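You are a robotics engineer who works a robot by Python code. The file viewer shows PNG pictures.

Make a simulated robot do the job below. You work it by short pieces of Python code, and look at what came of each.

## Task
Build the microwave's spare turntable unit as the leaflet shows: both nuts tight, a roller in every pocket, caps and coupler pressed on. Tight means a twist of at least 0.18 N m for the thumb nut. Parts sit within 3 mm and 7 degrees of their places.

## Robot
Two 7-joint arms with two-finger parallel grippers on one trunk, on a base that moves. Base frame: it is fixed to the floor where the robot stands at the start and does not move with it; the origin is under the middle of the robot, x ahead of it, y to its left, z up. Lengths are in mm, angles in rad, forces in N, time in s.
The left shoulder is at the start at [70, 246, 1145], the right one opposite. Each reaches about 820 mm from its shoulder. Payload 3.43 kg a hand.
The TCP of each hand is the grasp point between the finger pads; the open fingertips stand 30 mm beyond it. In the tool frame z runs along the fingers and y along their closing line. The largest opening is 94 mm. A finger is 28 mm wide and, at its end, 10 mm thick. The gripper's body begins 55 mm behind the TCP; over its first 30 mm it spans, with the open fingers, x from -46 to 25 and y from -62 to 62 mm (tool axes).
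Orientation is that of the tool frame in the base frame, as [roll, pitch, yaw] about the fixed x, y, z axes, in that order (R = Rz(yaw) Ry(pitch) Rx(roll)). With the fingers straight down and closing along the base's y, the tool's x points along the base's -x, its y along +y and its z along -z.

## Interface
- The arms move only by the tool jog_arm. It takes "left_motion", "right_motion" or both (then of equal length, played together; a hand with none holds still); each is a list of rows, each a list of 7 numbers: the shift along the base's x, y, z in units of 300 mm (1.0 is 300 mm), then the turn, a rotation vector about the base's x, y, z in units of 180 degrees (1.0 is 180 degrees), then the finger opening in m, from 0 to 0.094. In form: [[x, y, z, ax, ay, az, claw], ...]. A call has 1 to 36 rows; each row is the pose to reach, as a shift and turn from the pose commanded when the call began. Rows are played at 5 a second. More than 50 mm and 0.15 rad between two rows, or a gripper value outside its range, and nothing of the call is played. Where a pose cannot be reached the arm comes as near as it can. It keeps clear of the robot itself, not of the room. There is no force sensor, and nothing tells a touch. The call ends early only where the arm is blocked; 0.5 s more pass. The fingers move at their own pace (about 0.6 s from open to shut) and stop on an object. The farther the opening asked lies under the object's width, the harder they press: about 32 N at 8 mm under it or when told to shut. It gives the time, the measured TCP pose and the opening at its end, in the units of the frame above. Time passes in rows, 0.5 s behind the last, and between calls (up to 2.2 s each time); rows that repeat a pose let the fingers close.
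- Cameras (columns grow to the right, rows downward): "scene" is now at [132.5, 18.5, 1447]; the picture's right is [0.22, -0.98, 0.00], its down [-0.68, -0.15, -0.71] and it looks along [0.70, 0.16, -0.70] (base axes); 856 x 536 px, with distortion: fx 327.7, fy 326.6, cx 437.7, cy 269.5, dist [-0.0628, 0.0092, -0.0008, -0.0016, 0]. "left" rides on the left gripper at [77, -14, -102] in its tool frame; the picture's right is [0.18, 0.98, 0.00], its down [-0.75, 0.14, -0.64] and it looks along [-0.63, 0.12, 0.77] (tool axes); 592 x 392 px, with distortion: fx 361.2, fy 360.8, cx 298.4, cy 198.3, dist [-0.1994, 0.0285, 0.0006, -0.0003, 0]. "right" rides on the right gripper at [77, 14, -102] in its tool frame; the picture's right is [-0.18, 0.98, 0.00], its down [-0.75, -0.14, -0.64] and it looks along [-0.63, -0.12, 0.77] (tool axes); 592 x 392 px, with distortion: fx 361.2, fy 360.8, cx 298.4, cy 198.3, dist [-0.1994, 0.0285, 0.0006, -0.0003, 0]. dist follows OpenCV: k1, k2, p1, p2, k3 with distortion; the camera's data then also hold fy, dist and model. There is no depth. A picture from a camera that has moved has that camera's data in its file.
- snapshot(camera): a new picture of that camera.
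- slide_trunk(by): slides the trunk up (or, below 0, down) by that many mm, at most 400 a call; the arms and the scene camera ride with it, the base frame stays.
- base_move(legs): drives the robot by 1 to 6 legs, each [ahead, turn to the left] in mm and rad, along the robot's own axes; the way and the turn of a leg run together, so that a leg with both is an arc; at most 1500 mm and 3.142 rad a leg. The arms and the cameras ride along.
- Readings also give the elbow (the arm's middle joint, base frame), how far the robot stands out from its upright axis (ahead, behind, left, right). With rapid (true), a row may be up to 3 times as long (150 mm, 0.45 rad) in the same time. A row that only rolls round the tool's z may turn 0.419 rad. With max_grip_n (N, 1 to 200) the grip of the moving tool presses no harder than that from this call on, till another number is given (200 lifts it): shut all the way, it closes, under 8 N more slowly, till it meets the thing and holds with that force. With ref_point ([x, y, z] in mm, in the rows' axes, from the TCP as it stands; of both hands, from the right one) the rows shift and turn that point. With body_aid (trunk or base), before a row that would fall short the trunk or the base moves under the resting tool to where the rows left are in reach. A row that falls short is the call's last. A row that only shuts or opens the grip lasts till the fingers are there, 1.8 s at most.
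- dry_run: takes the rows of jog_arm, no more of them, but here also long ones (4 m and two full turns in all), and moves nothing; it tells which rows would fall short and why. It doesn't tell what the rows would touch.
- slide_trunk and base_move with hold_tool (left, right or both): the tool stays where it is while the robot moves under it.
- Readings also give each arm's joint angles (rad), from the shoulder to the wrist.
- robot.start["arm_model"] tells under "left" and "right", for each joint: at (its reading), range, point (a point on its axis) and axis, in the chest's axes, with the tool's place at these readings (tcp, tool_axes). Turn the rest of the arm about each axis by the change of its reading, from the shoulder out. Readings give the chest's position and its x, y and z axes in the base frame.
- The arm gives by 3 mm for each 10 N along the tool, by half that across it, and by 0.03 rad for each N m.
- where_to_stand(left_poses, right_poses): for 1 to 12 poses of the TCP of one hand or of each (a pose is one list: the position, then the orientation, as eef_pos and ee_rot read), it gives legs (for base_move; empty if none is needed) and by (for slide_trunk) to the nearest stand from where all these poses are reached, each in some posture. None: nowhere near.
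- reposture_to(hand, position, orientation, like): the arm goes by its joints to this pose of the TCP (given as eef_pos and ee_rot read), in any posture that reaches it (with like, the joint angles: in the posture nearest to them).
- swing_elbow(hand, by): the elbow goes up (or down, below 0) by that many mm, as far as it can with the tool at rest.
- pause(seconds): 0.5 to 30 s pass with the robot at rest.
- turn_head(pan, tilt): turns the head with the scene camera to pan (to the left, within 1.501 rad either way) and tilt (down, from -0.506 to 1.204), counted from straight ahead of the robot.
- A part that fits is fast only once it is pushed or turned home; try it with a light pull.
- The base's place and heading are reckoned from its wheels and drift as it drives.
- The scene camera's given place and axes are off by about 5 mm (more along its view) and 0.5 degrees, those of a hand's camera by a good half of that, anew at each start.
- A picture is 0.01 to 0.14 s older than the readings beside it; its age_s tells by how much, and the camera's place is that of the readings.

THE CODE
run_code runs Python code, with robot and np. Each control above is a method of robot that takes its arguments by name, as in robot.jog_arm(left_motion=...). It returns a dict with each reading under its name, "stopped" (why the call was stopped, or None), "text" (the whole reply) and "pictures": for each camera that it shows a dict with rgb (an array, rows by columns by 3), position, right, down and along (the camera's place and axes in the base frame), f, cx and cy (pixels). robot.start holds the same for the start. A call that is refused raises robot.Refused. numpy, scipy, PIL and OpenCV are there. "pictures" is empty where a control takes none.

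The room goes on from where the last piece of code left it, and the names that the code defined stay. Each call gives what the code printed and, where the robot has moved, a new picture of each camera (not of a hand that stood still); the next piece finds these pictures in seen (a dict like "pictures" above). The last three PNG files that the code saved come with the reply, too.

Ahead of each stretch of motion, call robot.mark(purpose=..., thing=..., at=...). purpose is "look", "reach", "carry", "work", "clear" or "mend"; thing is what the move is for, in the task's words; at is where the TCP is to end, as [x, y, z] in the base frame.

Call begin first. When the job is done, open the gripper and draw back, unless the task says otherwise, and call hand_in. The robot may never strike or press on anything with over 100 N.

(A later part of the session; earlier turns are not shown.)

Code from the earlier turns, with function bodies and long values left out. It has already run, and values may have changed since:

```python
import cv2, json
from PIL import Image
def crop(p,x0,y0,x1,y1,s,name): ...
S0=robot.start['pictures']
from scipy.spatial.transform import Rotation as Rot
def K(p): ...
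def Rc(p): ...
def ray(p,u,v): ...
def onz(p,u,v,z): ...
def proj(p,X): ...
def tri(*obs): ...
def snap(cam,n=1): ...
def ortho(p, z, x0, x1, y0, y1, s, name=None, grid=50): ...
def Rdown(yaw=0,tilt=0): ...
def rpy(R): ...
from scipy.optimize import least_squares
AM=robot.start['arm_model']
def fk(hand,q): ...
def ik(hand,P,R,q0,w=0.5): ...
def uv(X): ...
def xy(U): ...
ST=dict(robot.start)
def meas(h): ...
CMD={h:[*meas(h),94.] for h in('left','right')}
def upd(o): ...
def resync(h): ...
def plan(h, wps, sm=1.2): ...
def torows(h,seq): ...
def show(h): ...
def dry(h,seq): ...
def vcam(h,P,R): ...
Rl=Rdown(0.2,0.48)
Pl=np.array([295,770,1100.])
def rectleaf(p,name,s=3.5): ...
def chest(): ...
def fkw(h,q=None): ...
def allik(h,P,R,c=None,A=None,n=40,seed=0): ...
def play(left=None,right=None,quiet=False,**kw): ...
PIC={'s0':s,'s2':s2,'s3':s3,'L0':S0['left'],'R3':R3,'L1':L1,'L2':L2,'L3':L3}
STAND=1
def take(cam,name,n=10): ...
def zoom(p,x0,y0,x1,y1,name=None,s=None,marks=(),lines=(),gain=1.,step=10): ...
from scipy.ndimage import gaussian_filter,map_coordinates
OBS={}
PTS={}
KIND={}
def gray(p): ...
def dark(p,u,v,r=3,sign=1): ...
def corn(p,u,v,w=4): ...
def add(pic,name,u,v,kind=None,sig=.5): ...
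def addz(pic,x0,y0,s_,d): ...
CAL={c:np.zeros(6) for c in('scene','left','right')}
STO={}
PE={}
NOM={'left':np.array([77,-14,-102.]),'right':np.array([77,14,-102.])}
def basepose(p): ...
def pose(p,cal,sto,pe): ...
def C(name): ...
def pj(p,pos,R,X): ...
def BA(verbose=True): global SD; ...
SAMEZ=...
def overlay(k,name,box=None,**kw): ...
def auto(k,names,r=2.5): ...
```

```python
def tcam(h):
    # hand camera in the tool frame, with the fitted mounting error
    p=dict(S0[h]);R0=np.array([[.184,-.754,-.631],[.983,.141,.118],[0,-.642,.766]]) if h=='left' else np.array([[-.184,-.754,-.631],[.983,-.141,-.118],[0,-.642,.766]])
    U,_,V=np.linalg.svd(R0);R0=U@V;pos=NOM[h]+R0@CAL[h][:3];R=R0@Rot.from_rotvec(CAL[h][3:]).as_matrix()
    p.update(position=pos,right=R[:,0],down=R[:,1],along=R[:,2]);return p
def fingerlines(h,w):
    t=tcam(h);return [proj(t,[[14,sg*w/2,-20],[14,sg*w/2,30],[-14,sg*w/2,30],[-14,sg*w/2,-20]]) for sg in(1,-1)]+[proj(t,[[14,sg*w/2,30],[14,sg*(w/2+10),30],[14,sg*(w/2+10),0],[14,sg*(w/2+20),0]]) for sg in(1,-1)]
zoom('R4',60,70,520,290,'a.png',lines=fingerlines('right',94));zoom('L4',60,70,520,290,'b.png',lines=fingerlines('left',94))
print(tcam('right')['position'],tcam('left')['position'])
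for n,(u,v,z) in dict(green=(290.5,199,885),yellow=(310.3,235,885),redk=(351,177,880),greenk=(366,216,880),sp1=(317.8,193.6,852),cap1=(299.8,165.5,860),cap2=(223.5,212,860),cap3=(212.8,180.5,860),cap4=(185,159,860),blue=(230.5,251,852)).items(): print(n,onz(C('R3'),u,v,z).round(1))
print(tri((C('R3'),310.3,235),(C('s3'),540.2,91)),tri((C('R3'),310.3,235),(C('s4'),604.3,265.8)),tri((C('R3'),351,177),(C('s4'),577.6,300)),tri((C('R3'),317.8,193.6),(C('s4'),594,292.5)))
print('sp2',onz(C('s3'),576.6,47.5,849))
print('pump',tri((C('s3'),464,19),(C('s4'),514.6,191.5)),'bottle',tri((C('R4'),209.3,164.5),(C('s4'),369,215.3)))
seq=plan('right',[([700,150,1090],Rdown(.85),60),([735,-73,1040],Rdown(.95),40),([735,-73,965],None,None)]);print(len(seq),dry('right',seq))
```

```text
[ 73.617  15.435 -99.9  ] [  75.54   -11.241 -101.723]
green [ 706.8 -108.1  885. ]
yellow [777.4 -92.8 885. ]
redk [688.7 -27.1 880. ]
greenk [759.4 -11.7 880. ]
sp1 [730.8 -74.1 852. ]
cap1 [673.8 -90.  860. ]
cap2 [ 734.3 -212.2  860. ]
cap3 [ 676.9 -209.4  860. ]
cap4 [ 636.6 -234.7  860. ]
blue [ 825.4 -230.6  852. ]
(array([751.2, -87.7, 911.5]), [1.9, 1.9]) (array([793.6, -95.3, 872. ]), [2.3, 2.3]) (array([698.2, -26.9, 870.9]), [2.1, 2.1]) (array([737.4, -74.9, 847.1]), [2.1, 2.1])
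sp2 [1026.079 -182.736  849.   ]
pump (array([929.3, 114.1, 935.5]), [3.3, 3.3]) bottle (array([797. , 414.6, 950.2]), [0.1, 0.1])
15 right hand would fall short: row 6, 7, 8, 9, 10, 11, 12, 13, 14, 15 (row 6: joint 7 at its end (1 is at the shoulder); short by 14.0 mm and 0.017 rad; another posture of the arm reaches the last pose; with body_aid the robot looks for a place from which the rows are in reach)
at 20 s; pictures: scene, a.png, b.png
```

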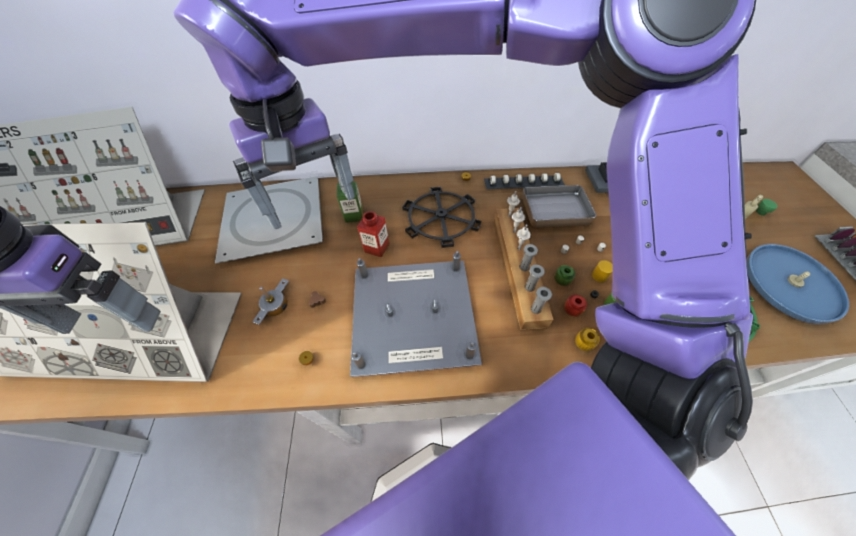

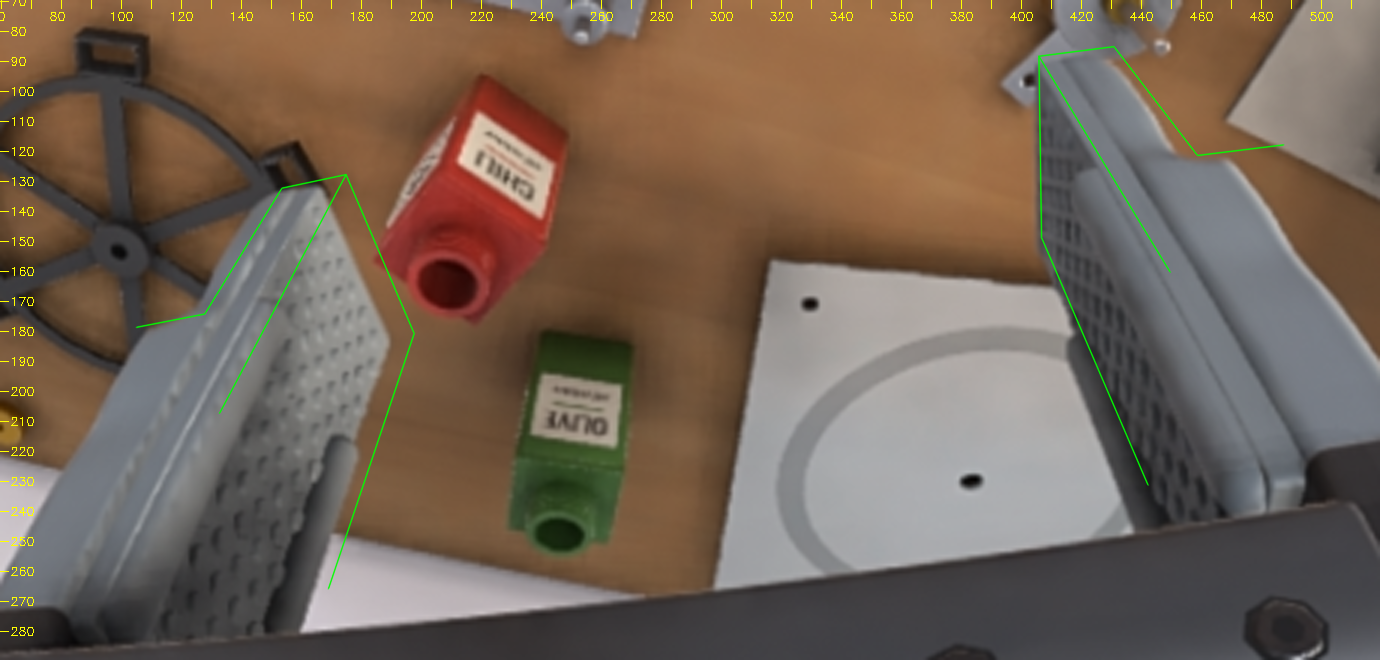

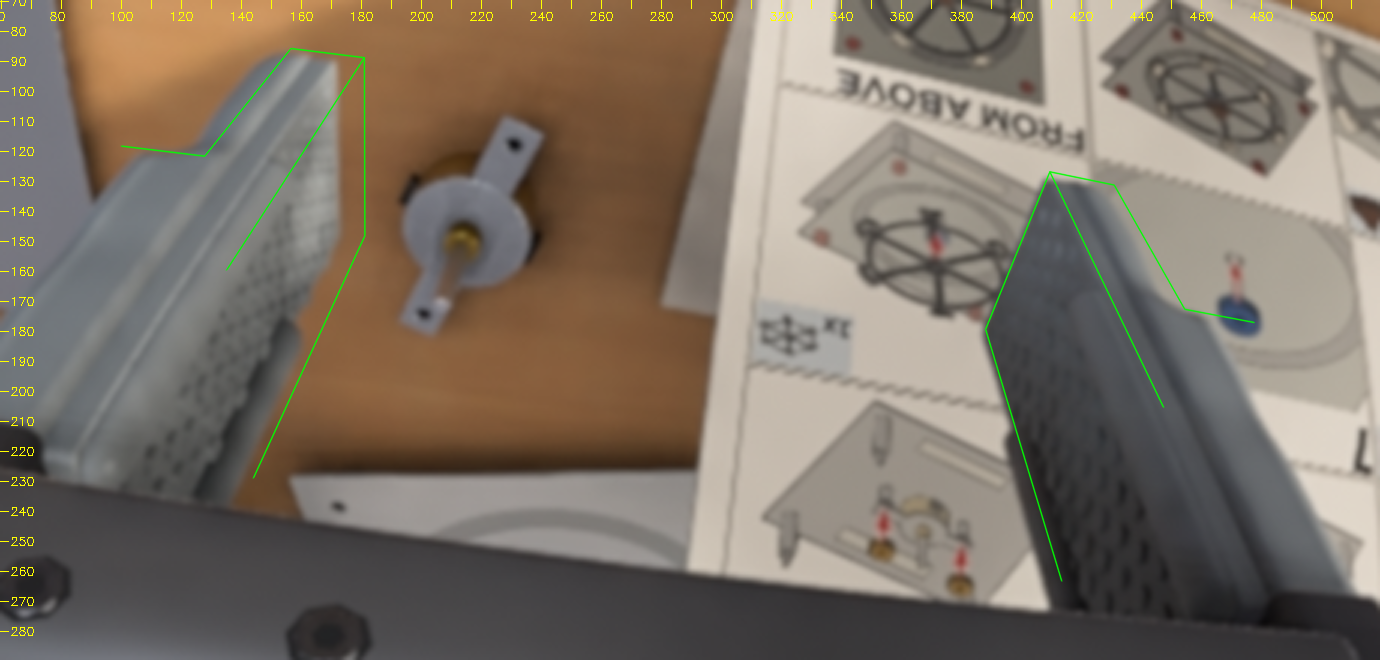

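```python
c,A=chest()
def best(h,P,R,dz=0,n=24,branch=-1):
    S=[t for t in allik(h,P,R,c+[0,0,dz],A,n) if t[0][5]*branch>0 and t[0][0]>0]
    return S
keys={'sp1 hov':([735,-73,1100],Rdown(.95)),'sp1':([735,-73,876],Rdown(.95)),'studR':([650,255,900],Rdown(.22)),'studL':([630,345,900],Rdown(.22)),'sp2':([1026,-183,876],Rdown(.2,.1)),'nut2':([1065,226,876],Rdown(.2,.3)),'cap4':([636,-235,880],Rdown(.2)),'postFR':([565,178,930],Rdown(.2))}
for k,(P,R) in keys.items():
    for dz in (0,100):
        S=best('right',P,R,dz,16)
        print(k,dz,[(q.round(2).tolist(),e.round().tolist(),round(m,2)) for q,e,m in S[:2]])
```

```text
sp1 hov 0 [([2.72, -0.27, -1.29, 2.17, 0.92, -1.36, -1.37], [196.0, -197.0, 258.0], np.float64(0.13)), ([2.95, -0.18, -1.14, 2.17, 0.64, -1.26, -1.19], [138.0, -220.0, 282.0], np.float64(0.02))]
sp1 hov 100 [([2.71, -0.07, -1.12, 2.29, 0.84, -0.95, -1.52], [203.0, -253.0, 259.0], np.float64(0.23)), ([1.04, 2.39, 1.99, 2.28, -0.77, -1.62, 0.17], [-91.0, -464.0, 108.0], np.float64(0.18))]
sp1 0 [([2.62, 0.33, -0.93, 2.26, 0.78, -0.45, -1.72], [218.0, -362.0, 222.0], np.float64(0.25)), ([2.73, 0.4, -0.93, 2.26, 0.41, -0.39, -1.45], [188.0, -382.0, 229.0], np.float64(0.23))]
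sp1 100 [([0.9, 2.0, 1.46, 2.12, -1.48, -0.95, 0.16], [-5.0, -522.0, 56.0], np.float64(0.4)), ([2.44, 0.66, -0.75, 2.12, 0.82, -0.16, -1.94], [226.0, -441.0, 150.0], np.float64(0.4))]
studR 0 [([1.7, 1.12, 1.25, 2.28, -1.16, -1.66, 2.13], [222.0, -494.0, 11.0], np.float64(0.23)), ([2.23, 0.93, 0.7, 2.28, -1.11, -1.29, 1.99], [234.0, -466.0, 97.0], np.float64(0.23))]
studR 100 [([1.53, 1.02, 1.12, 2.16, -1.48, -1.4, 2.07], [242.0, -480.0, -19.0], np.float64(0.35)), ([1.89, 0.87, 0.73, 2.16, -1.44, -1.13, 2.04], [269.0, -454.0, 42.0], np.float64(0.35))]
studL 0 [([1.69, 0.76, 1.29, 2.05, -1.1, -1.62, 2.23], [298.0, -426.0, 19.0], np.float64(0.46)), ([2.06, 0.62, 0.9, 2.05, -1.01, -1.26, 2.07], [299.0, -394.0, 101.0], np.float64(0.46))]
studL 100 [([1.54, 0.69, 1.15, 1.94, -1.37, -1.39, 2.16], [310.0, -409.0, -20.0], np.float64(0.57)), ([1.77, 0.57, 0.89, 1.94, -1.3, -1.15, 2.11], [324.0, -383.0, 34.0], np.float64(0.57))]
sp2 0 [([1.89, 0.92, -0.57, 0.62, 0.76, -1.28, -0.32], [232.0, -487.0, 27.0], np.float64(0.59)), ([1.95, 0.99, -0.39, 0.62, 0.48, -1.26, -0.26], [218.0, -495.0, 30.0], np.float64(0.59))]
sp2 100 []
nut2 0 [([1.69, 0.65, 0.81, 0.68, -0.78, -1.12, 0.75], [314.0, -404.0, 8.0], np.float64(0.65)), ([1.64, 0.68, 0.97, 0.68, -0.9, -1.17, 0.78], [311.0, -410.0, -1.0], np.float64(0.65))]
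nut2 100 []
cap4 0 [([2.7, 0.56, -1.51, 2.21, 1.06, -0.61, -1.71], [169.0, -426.0, 206.0], np.float64(0.26)), ([2.82, 0.57, -1.54, 2.21, 0.88, -0.54, -1.6], [144.0, -427.0, 216.0], np.float64(0.15))]
cap4 100 [([0.07, 2.23, 1.5, 2.07, -0.01, -0.17, -1.04], [57.0, -494.0, 153.0], np.float64(0.34)), ([0.29, 2.24, 1.38, 2.07, -0.73, -0.23, -0.36], [19.0, -491.0, 150.0], np.float64(0.32))]
postFR 0 []
postFR 100 []
at 20 s; pictures: none, as the robot has not moved
```

```python
def jac(h,q):
    m=AM[h];T=np.eye(3);t=np.zeros(3);ax=[];pt=[]
    for i in range(7):
        a=np.array(m['axis'][i]);a=a/np.linalg.norm(a);p=np.array(m['point'][i])
        ax.append(T@a);pt.append(T@p+t)
        R=cv2.Rodrigues(a*(q[i]-m['at'][i]))[0];t=t+T@(p-R@p);T=T@R
    P=T@np.array(m['tcp'])+t;ax=np.array(ax)
    return P,T@np.array(m['tool_axes']).T,np.r_[np.cross(ax,P-np.array(pt)).T/1000,ax.T]
def simik(h,q,seq,c=None,A=None,sub=3):
    if c is None: c,A=chest()
    q=np.array(q,float);rg=np.array(AM[h]['range']);out=[]
    for P,R,*_ in seq:
        P=A.T@(P-c);R=A.T@R
        for it in range(12):
            p,r,J=jac(h,q);e=np.r_[(P-p)/1000,cv2.Rodrigues(R@r.T)[0][:,0]]
            W=np.ones(7)
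            for k in range(3):
                Jw=J*W;dq=W*(Jw.T@np.linalg.solve(Jw@Jw.T+1e-5*np.eye(6),e));dq*=min(1,.1/(abs(dq).max()+1e-9))
                b=((q+dq<rg[:,0])|(q+dq>rg[:,1]))&(W>0)
                if not b.any(): break
                W[b]=0
            q=np.clip(q+dq,rg[:,0],rg[:,1])
        out.append((q.copy(),np.linalg.norm(e[:3])*1000))
    return out
sv=CMD['left'];c0=np.array([0,0,1145.]);I3=np.eye(3)
CMD['left']=[np.array([498.4,283.1,1128.1]),Rdown(),94]
print(simik('left',AM['left']['at'],plan('left',[([380,500,1150],Rdown(.1,.25),None),(Pl,Rl,None)]),c0,I3)[-1])
CMD['left']=[Pl,Rl,94]
for t in simik('left',[2.73,0.58,-1.34,1.26,1.18,-1.35,-1.07],plan('left',[([340,270,1130],Rdown(-.3,0),None)]),c0,I3): print(t)
CMD['left']=sv
```

```text
(array([ 2.966,  0.64 , -1.224,  1.262,  0.791, -1.219, -0.96 ]), np.float64(1.2710574864626038e-13))
(array([ 2.73 ,  0.52 , -1.337,  1.345,  1.174, -1.33 , -1.107]), np.float64(3.26540580689313e-13))
(array([ 2.729,  0.383, -1.326,  1.516,  1.161, -1.3  , -1.157]), np.float64(1.2710574864626038e-13))
(array([ 2.729,  0.247, -1.308,  1.669,  1.147, -1.28 , -1.19 ]), np.float64(2.604892696897332e-13))
(array([ 2.729,  0.113, -1.283,  1.804,  1.133, -1.272, -1.202]), np.float64(1.2710574864626036e-13))
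(array([ 2.733, -0.02 , -1.249,  1.922,  1.122, -1.276, -1.196]), np.float64(1.1368683772161603e-13))
(array([ 2.743, -0.154, -1.207,  2.025,  1.114, -1.293, -1.172]), np.float64(1.4210854715202004e-14))
(array([ 2.759, -0.289, -1.153,  2.112,  1.113, -1.325, -1.128]), np.float64(3.06111178766429e-13))
(array([ 2.857, -0.385, -1.028,  2.183,  1.033, -1.32 , -1.028]), np.float64(7.105427357601002e-14))
(array([ 2.953, -0.385, -0.869,  2.194,  0.922, -1.287, -0.906]), np.float64(16.845767798598846))
(array([ 2.953, -0.385, -0.757,  2.165,  0.901, -1.292, -0.823]), np.float64(43.23805138120352))
(array([ 2.953, -0.385, -0.628,  2.124,  0.88 , -1.306, -0.715]), np.float64(65.87066843301116))
(array([ 2.953, -0.385, -0.491,  2.071,  0.862, -1.332, -0.587]), np.float64(83.11503116892895))
(array([ 2.953, -0.385, -0.428,  2.043,  0.855, -1.349, -0.524]), np.float64(88.90676342971382))
at 20 s; pictures: none, as the robot has not moved
```

```python
P=[738,-72,1110];R=Rdown(.95)
robot.mark(purpose="reach",thing="first black spacer",at=P)
o=upd(robot.slide_trunk(by=100));resync('left');resync('right')
c,A=chest()
q1,e=ik('right',A.T@(np.array(P)-c),A.T@R,np.array([1.0,2.3,1.9,2.25,-.8,-1.6,.2]));print(q1,e)
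q0=np.array(ST['right_joint angles'])
for t in np.linspace(0,1,9):
    p,r,pts=fkw('right',q0+t*(q1-q0));print('  ',p.round(),r[:,2].round(2),pts[3].round())
print(ST['text'])
```

```text
[ 1.048  2.386  2.019  2.268 -0.737 -1.661  0.177] 0.00021979378810075168
   [ 644.  430. 1246.] [-0.  0. -1.] [ 631.   94. 1452.]
   [ 742.  461. 1234.] [ 0.2   0.4  -0.89] [ 683.   49. 1401.]
   [ 825.  463. 1253.] [ 0.36  0.72 -0.6 ] [ 710.   -6. 1345.]
   [ 880.  422. 1286.] [ 0.43  0.88 -0.21] [ 710.  -67. 1294.]
   [ 889.  351. 1305.] [0.36 0.93 0.07] [ 683. -130. 1259.]
   [ 855.  278. 1286.] [0.17 0.98 0.1 ] [ 636. -187. 1246.]
   [ 806.  202. 1219.] [-0.    0.97 -0.22] [ 577. -229. 1260.]
   [ 766.   89. 1135.] [-0.05  0.69 -0.73] [ 513. -249. 1297.]
   [ 738.  -72. 1110.] [-0. -0. -1.] [ 454. -243. 1352.]
clock: 21.7
left_eef_pos: [449.7, 626.5, 1218.6]
left_ee_rot: [3.14, 0.0, -2.952]
left_width: 94.0
left_joint angles: [2.463, 0.824, 0.979, 1.847, -0.398, -1.878, 0.935]
left_elbow: [114.3, 652.6, 1400.5]
right_eef_pos: [643.3, 428.8, 1245.9]
right_ee_rot: [3.141, 0.0, -2.452]
right_width: 94.0
right_joint angles: [2.456, 0.33, 0.99, 1.536, 1.864, 1.754, -2.78]
right_elbow: [631.5, 94.2, 1453.3]
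trunk travel left (down, up): [-824.0, 16.0]
robot x, y, heading: [226.1, 170.0, 0.693]
stands out: [539.0, 272.0, 521.0, 393.0]
chest position: [228.0, 172.5, 1244.2]
chest axes: [[0.7714, 0.6364, -0.0006], [-0.6364, 0.7714, -0.0001], [0.0004, 0.0005, 1.0]]
head pan, tilt: [-0.552, 0.949]
at 22 s; pictures: scene, right, left
```

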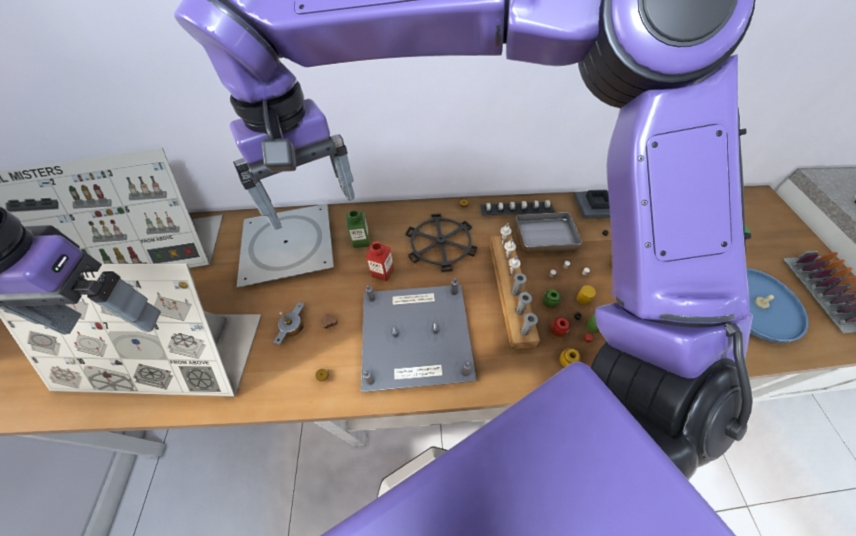

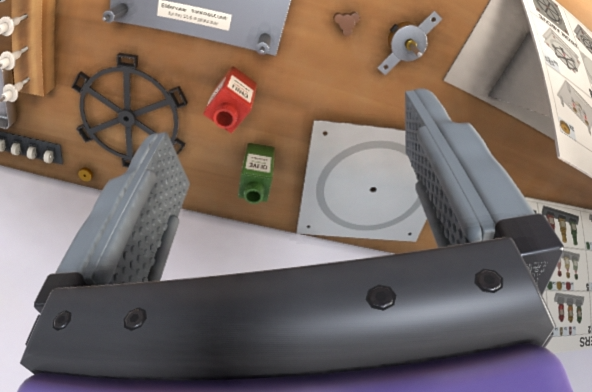

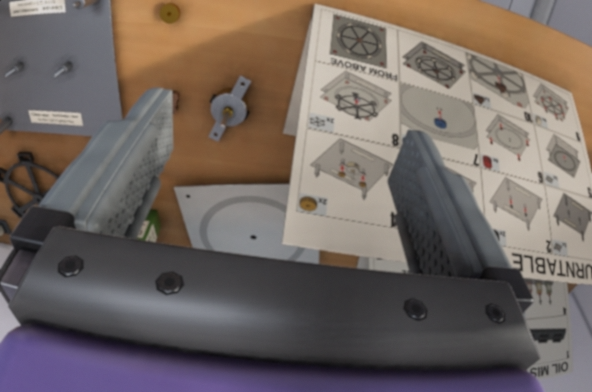

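```python
take('scene','s5');take('left','L5');take('right','R5')
auto('s5',['bFL','fBL','fBR','fFR','fFL','nBL','nBR','nFR','nFL','nut1','hFL','hFR','hBL','hBR','hC','ring'])
auto('L5',['fBL','fBR','fFR','fFL','nBL','nut1','hFR','hC','mF','mB'])
auto('R5',['bBL','fBL','fBR','fFL','hFR','hBR','hC','mF','mB','ring','nut2'])
BA(1)
o=upd(robot.reposture_to(hand='right',position=P,orientation=rpy(R),like=q1.tolist()))
CMD['right']=[np.array(P,float),R,94.];show('right')
```

```text
scene [-1.   2.2 -4.9 -0.7 10.8 -1.3] +- [2.1 2.  2.  2.4 2.8 2.3]
left [ 2.4  1.7  1.7  1.4 -3.7  1.4] +- [1.5 1.8 2.  2.3 2.1 2.1]
right [ 2.2  0.4  3.7  0.   4.9 -1.1] +- [1.8 1.9 2.  3.  2.8 2.4]
stands {0: array([-3.123,  2.975,  0.01 ])}
L0 14 rms 0.33 [-0.5  0.   0.1 -0.6  0.5  0.7] [('bFR', [-1.0, -1.2])]
L2 11 rms 0.44 [ 0.4 -0.2  0.2 -0.6 -1.   0.6] [('bBL', [-1.6, -0.3])]
s0 11 rms 0.39 [-0.1  0.1 -0.  -0.1  0.5  0.6] [('bFR', [-0.2, -1.4])]
s2 18 rms 0.71 [-0.1 -0.  -0.3 -0.4  0.3 -0.5] [('nut2', [-0.8, -2.7]), ('bFR', [-2.0, -1.7])]
s4 20 rms 0.44 [ 0.1  0.1  0.3 -0.2 -0.9 -0.2] [('nut2', [0.3, -1.5]), ('sp1', [0.5, -1.5])]
right t=26.4 pos [ 737.5  -71.  1109.4] err [-0.5  1.  -0.6] rot err [-0.    -0.002  0.002] w 94.0 q [ 1.04  2.39  2.02  2.27 -0.74 -1.66  0.18]
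at 26 s; pictures: scene, right
```

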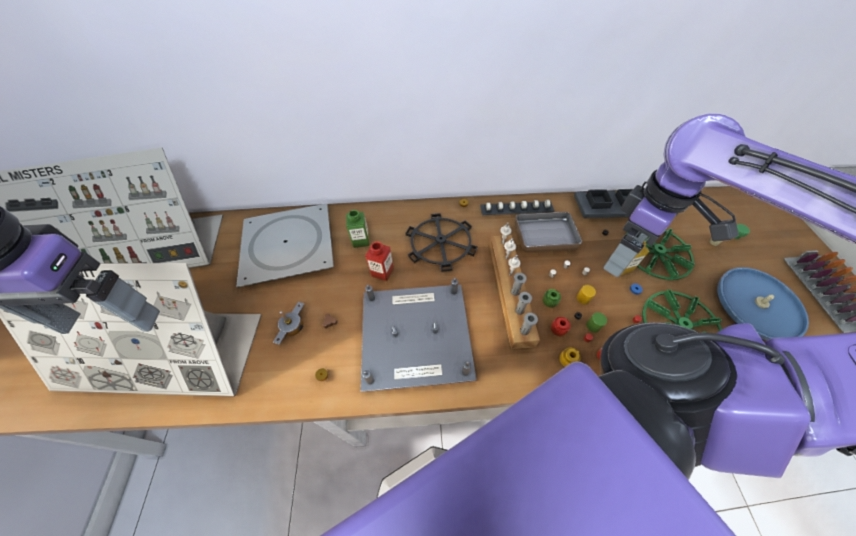

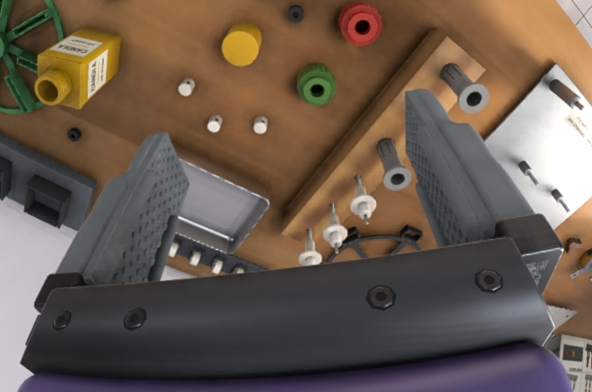

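```python
take('scene','s6');take('right','R6')
zoom('R6',160,0,400,150,'a.png');zoom('s6',530,200,680,370,'b.png')
seq=plan('right',[([733,-74,950],None,30),([733,-74,876],None,None),([733,-74,990],None,None),([720,130,1000],Rdown(.6),None),([650,255,960],Rdown(.22),None),([650,255,900],None,None),([650,255,1000],None,None),([1026,-183,1000],Rdown(.2,.25),None)]);print(len(seq),dry('right',seq))
```

```text
34 every row is in reach
at 26 s; pictures: scene, a.png, b.png
```

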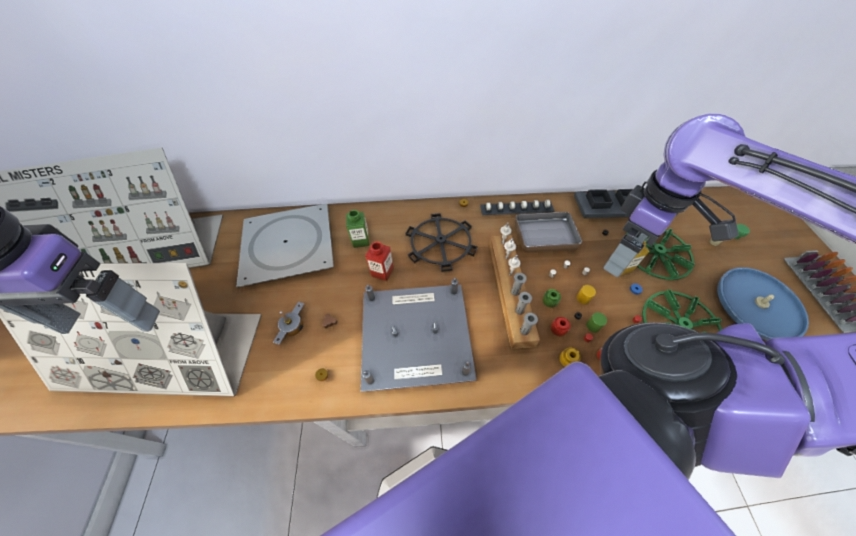

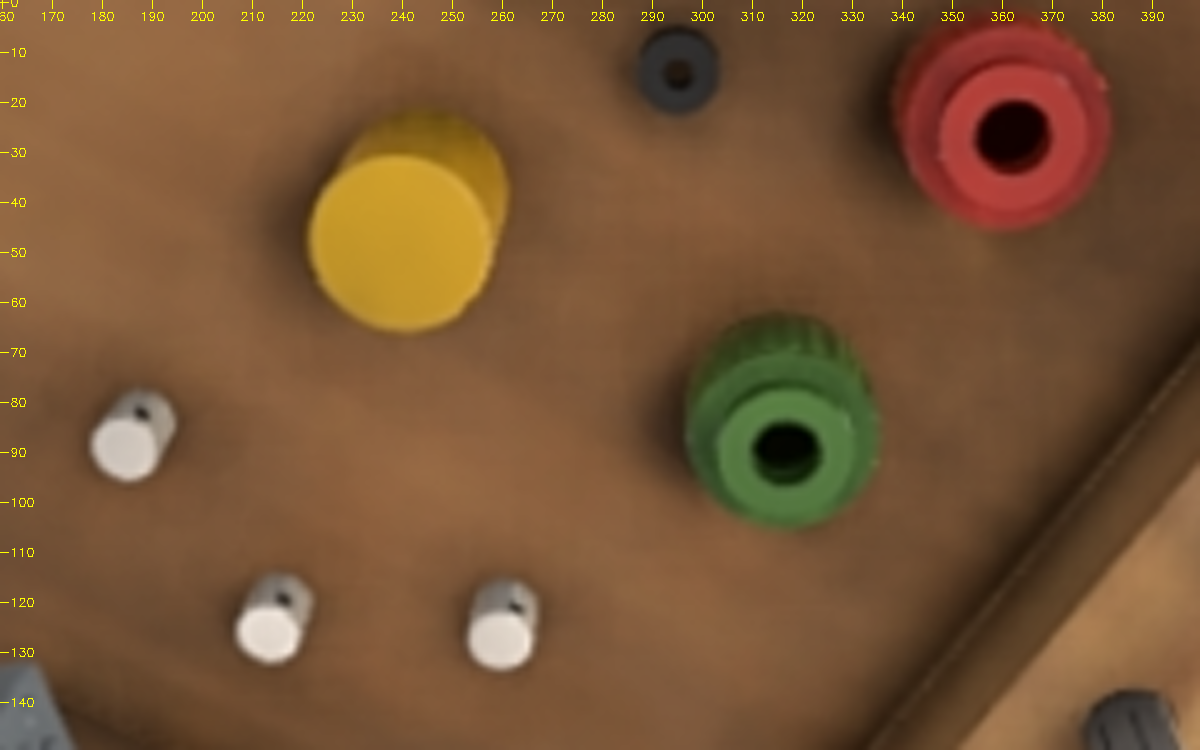

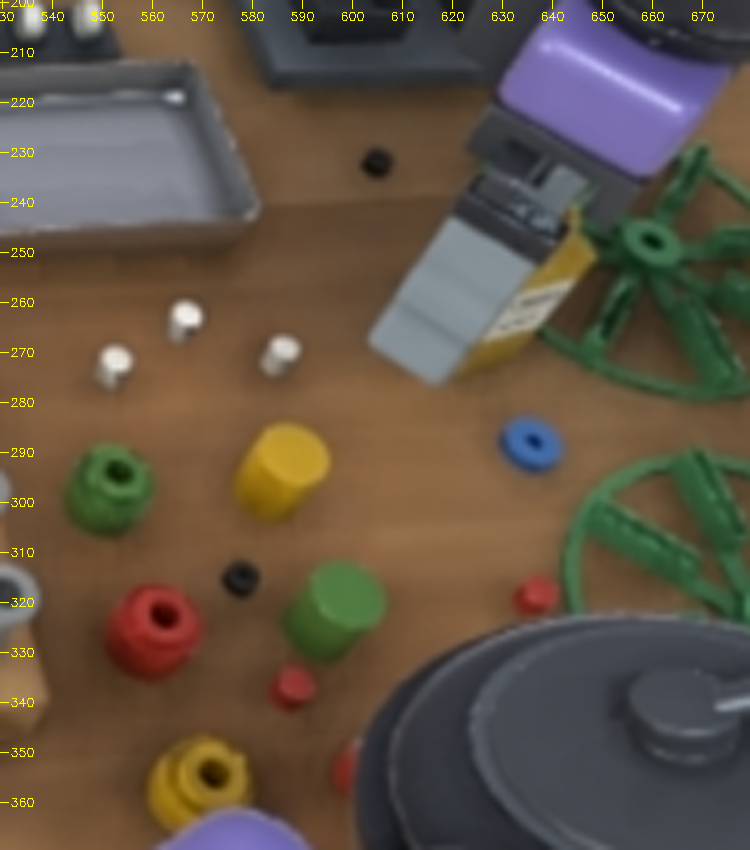

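```python
def campj(p,X): return pj(p,np.array(p['position']),Rc(p),X)
def edgesnap(p,uv0,nv,rng=3.,sig=.7):
    if '_lin' not in p or p['_lin'][0]!=sig: p['_lin']=(sig,[gaussian_filter(p['rgb'][...,i].astype('f4'),sig) for i in range(3)])
    t=np.arange(-rng-.5,rng+.51,.25);Q=uv0[:,None]+t[None,:,None]*nv[:,None]
    I=np.stack([map_coordinates(ch,[Q[...,1],Q[...,0]],order=2,prefilter=False,mode='nearest') for ch in p['_lin'][1]],-1)
    G=np.linalg.norm(I[:,4:]-I[:,:-4],axis=-1);tt=t[2:-2];Gw=G*np.exp(-(tt/rng)**2*.5)
    j=np.clip(Gw.argmax(1),1,len(tt)-2);i=np.arange(len(j))
    for _ in range(3): j=np.clip(j+(G[i,j+1]>G[i,j])*1-(G[i,j-1]>G[i,j])*(G[i,j+1]<=G[i,j]),1,len(tt)-2)
    a,b,c_=G[i,j-1],G[i,j],G[i,j+1];d=np.clip(.5*(a-c_)/np.minimum(a-2*b+c_,-1e-6),-1,1)
    H,W=p['rgb'].shape[:2];ok=(uv0[:,0]>2)&(uv0[:,0]<W-3)&(uv0[:,1]>2)&(uv0[:,1]<H-3)&(j>1)&(j<len(tt)-2)
    return uv0+(tt[j]+d*.25)[:,None]*nv,b*ok
def curves2d(p,cs):
    U=[];N=[]
    for X in cs:
        u=campj(p,X);t=np.gradient(u,axis=0);t/=np.linalg.norm(t,axis=1,keepdims=True)+1e-9;U.append(u);N.append(np.c_[-t[:,1],t[:,0]])
    return np.concatenate(U),np.concatenate(N)
def efit(model,x0,cams,prior=None,rngs=(4,3,2,1.5),gmin=4,mask=None):
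    # model(x,cam)->list of 3D polylines
    x=np.array(x0,float);x0=x.copy();prior=np.full(len(x),30.) if prior is None else np.array(prior,float)
    for rng in rngs:
        E=[]
        for p in cams:
            u,n=curves2d(p,model(x,p));e,g=edgesnap(p,u,n,rng);w=np.clip(g/(gmin*3),0,1)*(g>gmin)
            if mask is not None: w=w*mask(p,u)
            E.append((e,n,w))
        def f(x): return np.concatenate([((np.concatenate([campj(p,X) for X in model(x,p)])-e)*n).sum(1)*w/.5 for p,(e,n,w) in zip(cams,E)]+[(x-x0)/prior])
        s_=least_squares(f,x,loss='cauchy',f_scale=1.);x=s_.x
    r=s_.fun[:-len(x)]*.5;w=np.concatenate([e[2] for e in E]);efit.info='edges %d/%d med %.2f'%((w>0).sum(),len(w),np.median(abs(r[w>0])) if (w>0).any() else -1)
    return x
def arc(cx,cy,z,r,a0=0,a1=2*np.pi,n=40):
    a=np.linspace(a0,a1,n);return np.c_[cx+r*np.cos(a),cy+r*np.sin(a),np.full(n,z)]
def seg(A,B,n=10): return np.linspace(A,B,n)
def cyl(cx,cy,z0,z1,r,p,top='all',bot=True,sides=True):
    d=np.array(p['position'][:2])-[cx,cy];a=np.arctan2(d[1],d[0]);h=np.arccos(min(r/np.linalg.norm(d),1));out=[]
    if top=='all': out.append(arc(cx,cy,z1,r))
    if top=='far': out.append(arc(cx,cy,z1,r,a+h,a+2*np.pi-h,24))
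    if bot: out.append(arc(cx,cy,z0,r,a-h,a+h,20))
    if sides:
        for sg in(1,-1):
            q=[cx+r*np.cos(a+sg*h),cy+r*np.sin(a+sg*h)];out.append(seg(q+[z0+(z1-z0)*.1],q+[z1-(z1-z0)*.1],8))
    return out
def view(p,cs,name=None,m=14,gain=1.,size=700,both=True):
    L_=[campj(p,X) for X in cs];a=np.concatenate(L_);x0,y0=a.min(0)-m;x1,y1=a.max(0)+m
    s_=int(max(1,size/max(x1-x0,y1-y0)));im=zoom(p,x0,y0,x1,y1,None,s=s_,lines=L_,gain=gain)
    if both: im=np.hstack([zoom(p,x0,y0,x1,y1,None,s=s_,gain=gain),im])
    if name: Image.fromarray(im).save(name)
    return im
def tile(ims,name,cols=None):
    cols=cols or len(ims);rows=[]
    for i in range(0,len(ims),cols):
        g=ims[i:i+cols];H=max(a.shape[0] for a in g);rows.append(np.hstack([np.pad(a,((0,H-a.shape[0]),(0,4),(0,0))) for a in g]))
    W=max(a.shape[1] for a in rows);Image.fromarray(np.vstack([np.pad(a,((0,4),(0,W-a.shape[1]),(0,0))) for a in rows])).save(name)
def addcirc(k,n,u,v,z,r,sig=.4):
    p=C(k);X=onz(p,u,v,z);x=efit(lambda x,p:[arc(x[0],x[1],z,x[2])],[X[0],X[1],r],[p],[5,5,1.5],rngs=(2.5,2,1.5));q=campj(p,[x[0],x[1],z])[0];OBS[k,n]=(q[0],q[1],sig);KIND[n]=('o',r);return x.round(1)
for k,d in {'R6':dict(yel=(239.5,48),redk=(362,26.5),greenk=(316.5,90),w1=(184.5,88.5),w2=(213,126),w3=(259.3,127.5)),'R3':dict(yel=(310.3,235),redk=(351,177),greenk=(366,216),w1=(308.8,260),w3=(361.3,246)),'s6':dict(yel=(587.5,290.5),w1=(586,269),w2=(566.5,262.3),w3=(552.5,271.3)),'s4':dict(w1=(601.3,245),w2=(580,237.3),w3=(565,247))}.items():
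    for n,(u,v) in d.items(): print(k,n,addcirc(k,n,u,v,*dict(yel=(880,16),redk=(875,6.5),greenk=(875,6.5),w1=(865,6.5),w2=(865,6.5),w3=(865,6.5))[n]))
OBS['R6','sp1']=(295.1,14.4,.5);OBS['R3','sp1']=(317.8,193.6,.5);del OBS['s4','sp1']
auto('s6',['bFL','fBL','fBR','fFR','fFL','nBL','nBR','nFR','nFL','nut1','hFL','hFR','hBL','hBR','hC','ring'])
add('s6','blue',636.2,287.7,'d');SAMEZ.append(['w1','w2','w3'])
BA(1)
for n in('sp1','yel','redk','greenk','w1','blue','nFL'): print(n,PTS[n].round(1),SD[n].round(1))
m=lambda x,p:cyl(x[0],x[1],x[2],x[3],x[4],p)
cams=[C('R6'),C('R3')];x=efit(m,[*PTS['yel'][:2],843,PTS['yel'][2],16],cams);print(x,efit.info)
tile([view(p,m(x,p),size=350) for p in cams],'a.png')
```

```text
R6 yel [788.7 -93.1  16.7]
R6 redk [698.2 -26.5   6.8]
R6 greenk [770.8 -10.9   6.7]
R6 w1 [ 864.7 -107.     6.9]
R6 w2 [879.4 -58.9   6.8]
R6 w3 [846.1 -21.    6.9]
R3 yel [784.9 -93.3  16.7]
R3 redk [694.4 -26.7   6.8]
R3 greenk [766.7 -11.1   6.6]
R3 w1 [ 856.6 -106.3    7. ]
R3 w3 [838.7 -20.2   6.7]
s6 yel [788.7 -94.9  17.1]
s6 w1 [ 864.7 -106.2    6.7]
s6 w2 [879.4 -57.4   7.1]
s6 w3 [845.  -18.3   7.1]
s4 w1 [ 864.5 -105.7    7.2]
s4 w2 [879.7 -57.1   7.1]
s4 w3 [845.3 -18.6   7.3]
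scene [ 1.7  2.  -3.4 -0.8  6.1  0.1] +- [1.8 1.9 1.9 2.3 2.2 1.7]
left [ 2.2  1.9  1.4  1.1 -2.6  1.5] +- [1.5 1.7 1.8 2.2 1.8 1.7]
right [ 2.5  0.1  3.1 -2.3  5.8 -2.5] +- [1.6 1.8 1.9 2.7 2.5 2.1]
stands {0: array([-2.794,  3.158,  0.011])}
L0 14 rms 0.31 [-0.5  0.   0.1 -0.4  0.6  0.5] [('bFR', [-0.9, -1.1])]
L2 11 rms 0.42 [ 0.4 -0.2  0.1 -0.5 -0.9  0.4] [('bBL', [-1.6, -0.3])]
R3 12 rms 0.34 [-0.  -0.   0.1 -1.1 -0.2  0.2] [('bFR', [1.4, 0.3])]
s0 11 rms 0.42 [-0.2  0.  -0.  -0.4  0.5  0.3] [('bFR', [-0.2, -1.5])]
s2 18 rms 0.77 [-0.   0.2 -0.2 -0.7  0.   0. ] [('nut2', [-0.7, -3.2]), ('bFR', [-2.0, -1.9])]
s4 22 rms 0.42 [ 0.   0.1  0.2  0.5 -0.7 -0.4] [('nut2', [0.4, -2.1])]
s6 21 rms 0.24 [ 0.1 -0.1 -0.1  0.3 -0.   0. ] [('bFL', [1.3, -0.5])]
sp1 [736.6 -73.3 849. ] [1.6 1.6 3.1]
yel [789.3 -92.7 878.6] [1.6 1.7 2.9]
redk [698.1 -25.7 872.8] [1.4 1.5 2.7]
greenk [771.3  -9.7 872.7] [1.6 1.5 2.8]
w1 [ 868.7 -106.3  858.2] [1.8 1.8 2.8]
blue [ 832.6 -231.5  850.8] [4.7 3.3 5.5]
nFL [531.  326.3 850. ] [1.3 1.4 2.2]
[789.337 -92.705 842.777 878.521  16.729] edges 151/152 med 0.13
at 26 s; pictures: a.png
```

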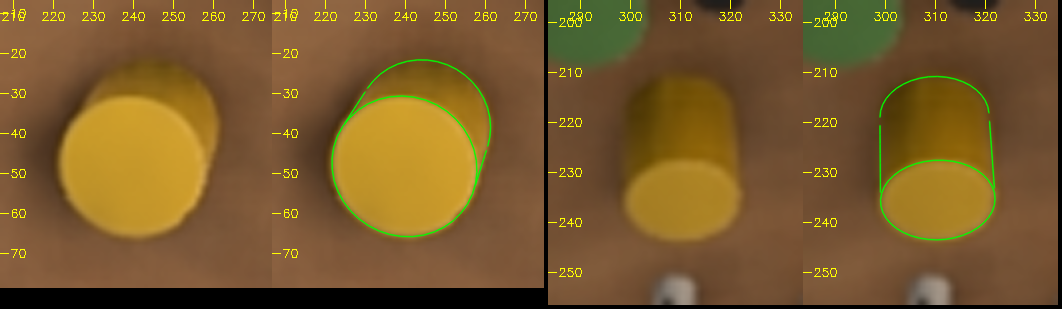

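```python
o=play(right=plan('right',[([736.6,-73.3,935],Rdown(.95),26)]))
take('right','R7')
tile([zoom('R7',150,20,450,270,s=4,lines=fingerlines('right',26),marks=[proj(C('R7'),PTS[n]) for n in('sp1','yel','redk','greenk')])],'a.png')
```

```text
right t=28.2 pos [737.9 -73.2 933.8] err [ 1.3  0.1 -1.2] rot err [-0.001  0.005  0.001] w 26.0 q [ 1.05  2.13  1.51  2.21 -1.33 -1.18  0.14]
at 28 s; pictures: scene, right, a.png
```

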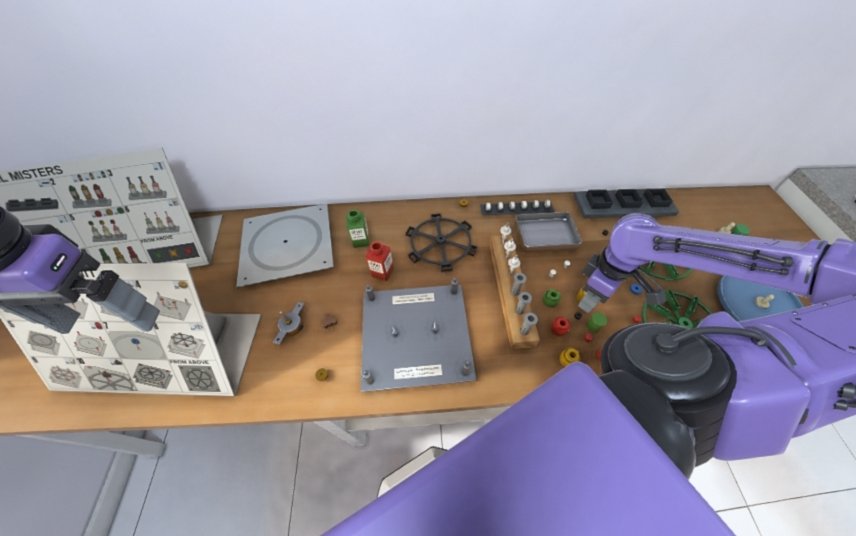

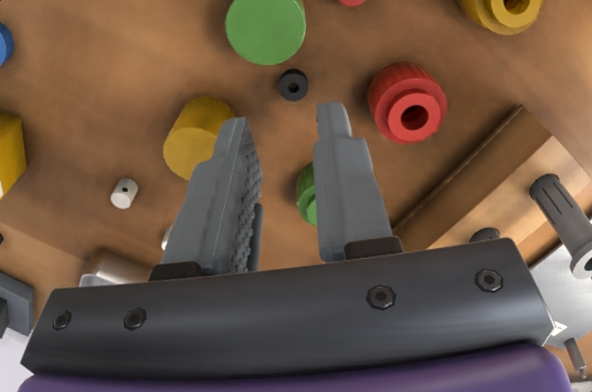

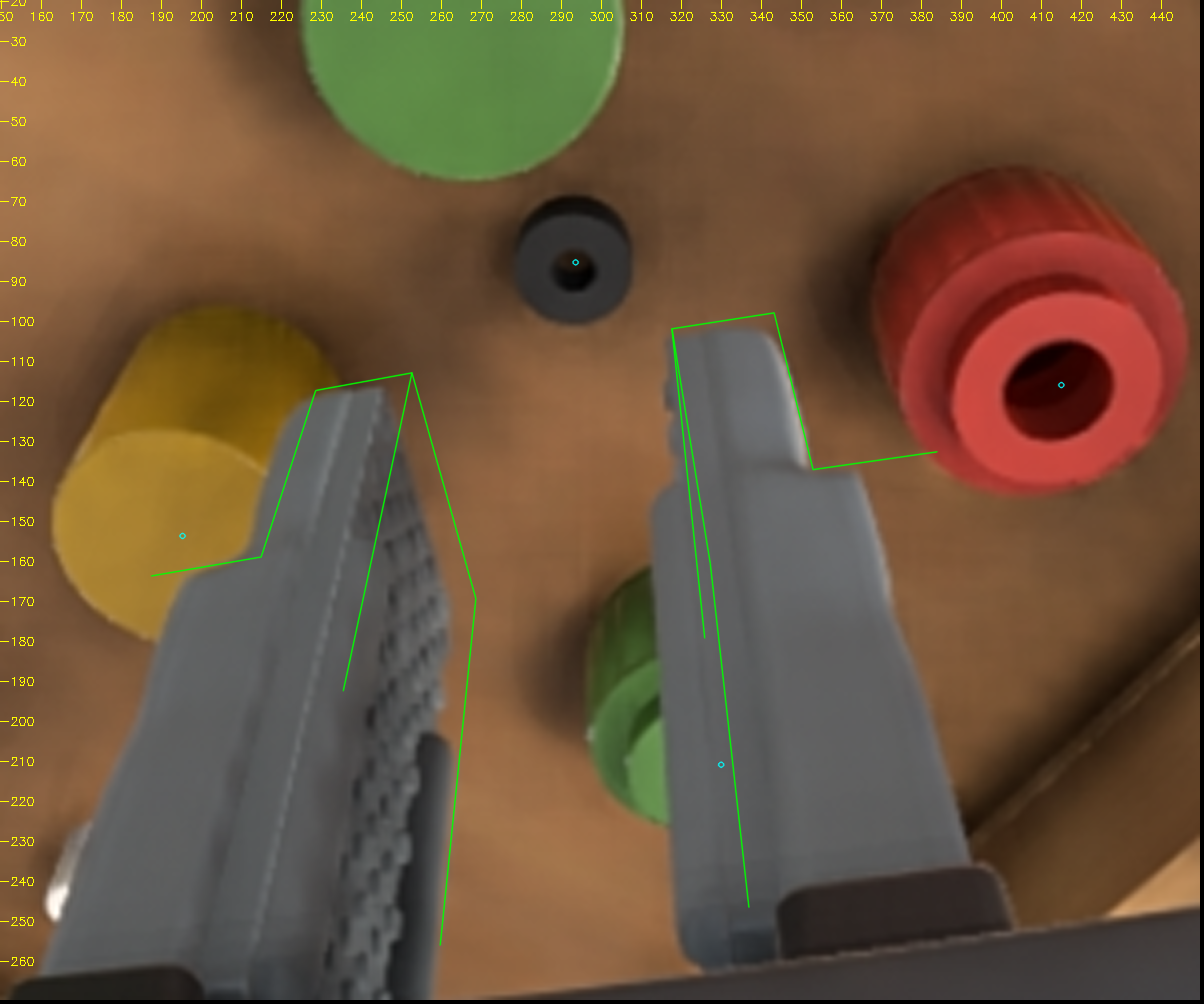

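```python
tile([zoom('R6',145,120,205,200,s=6),zoom('R7',215,105,275,185,s=6),zoom('R6',390,80,450,160,s=6),zoom('R7',300,90,360,170,s=6),
      zoom('L4',135,78,195,158,s=6),zoom('L4',378,118,438,198,s=6)],'a.png',4)
m=lambda x,p:cyl(x[0],x[1],x[2],x[3],x[4],p)+[arc(x[0],x[1],x[3],x[5],n=20)]
cams=[C('R7')];x=efit(m,[736.6,-73.3,843,851,7.3,2.7],cams,[3,3,.01,2,1,1]);print(x,efit.info)
view(cams[0],m(x,cams[0]),'b.png',gain=1.6,size=500)
q=campj(cams[0],[x[0],x[1],x[3]])[0];OBS['R7','sp1']=(*q,.3)
for n,(u,v,z,r_) in dict(redk=(414,117,873,6.8),w1=(122,199,858,6.8),yelk=(519,2,873,6.8)).items():
    if n!='yelk': print(addcirc('R7',n,u,v,z,r_))
```

```text
[737.285 -72.957 843.    850.458   7.961   2.911] edges 93/96 med 0.07
[698.9 -25.3   7.1]
[ 870.1 -106.     7.1]
at 28 s; pictures: a.png, b.png
```

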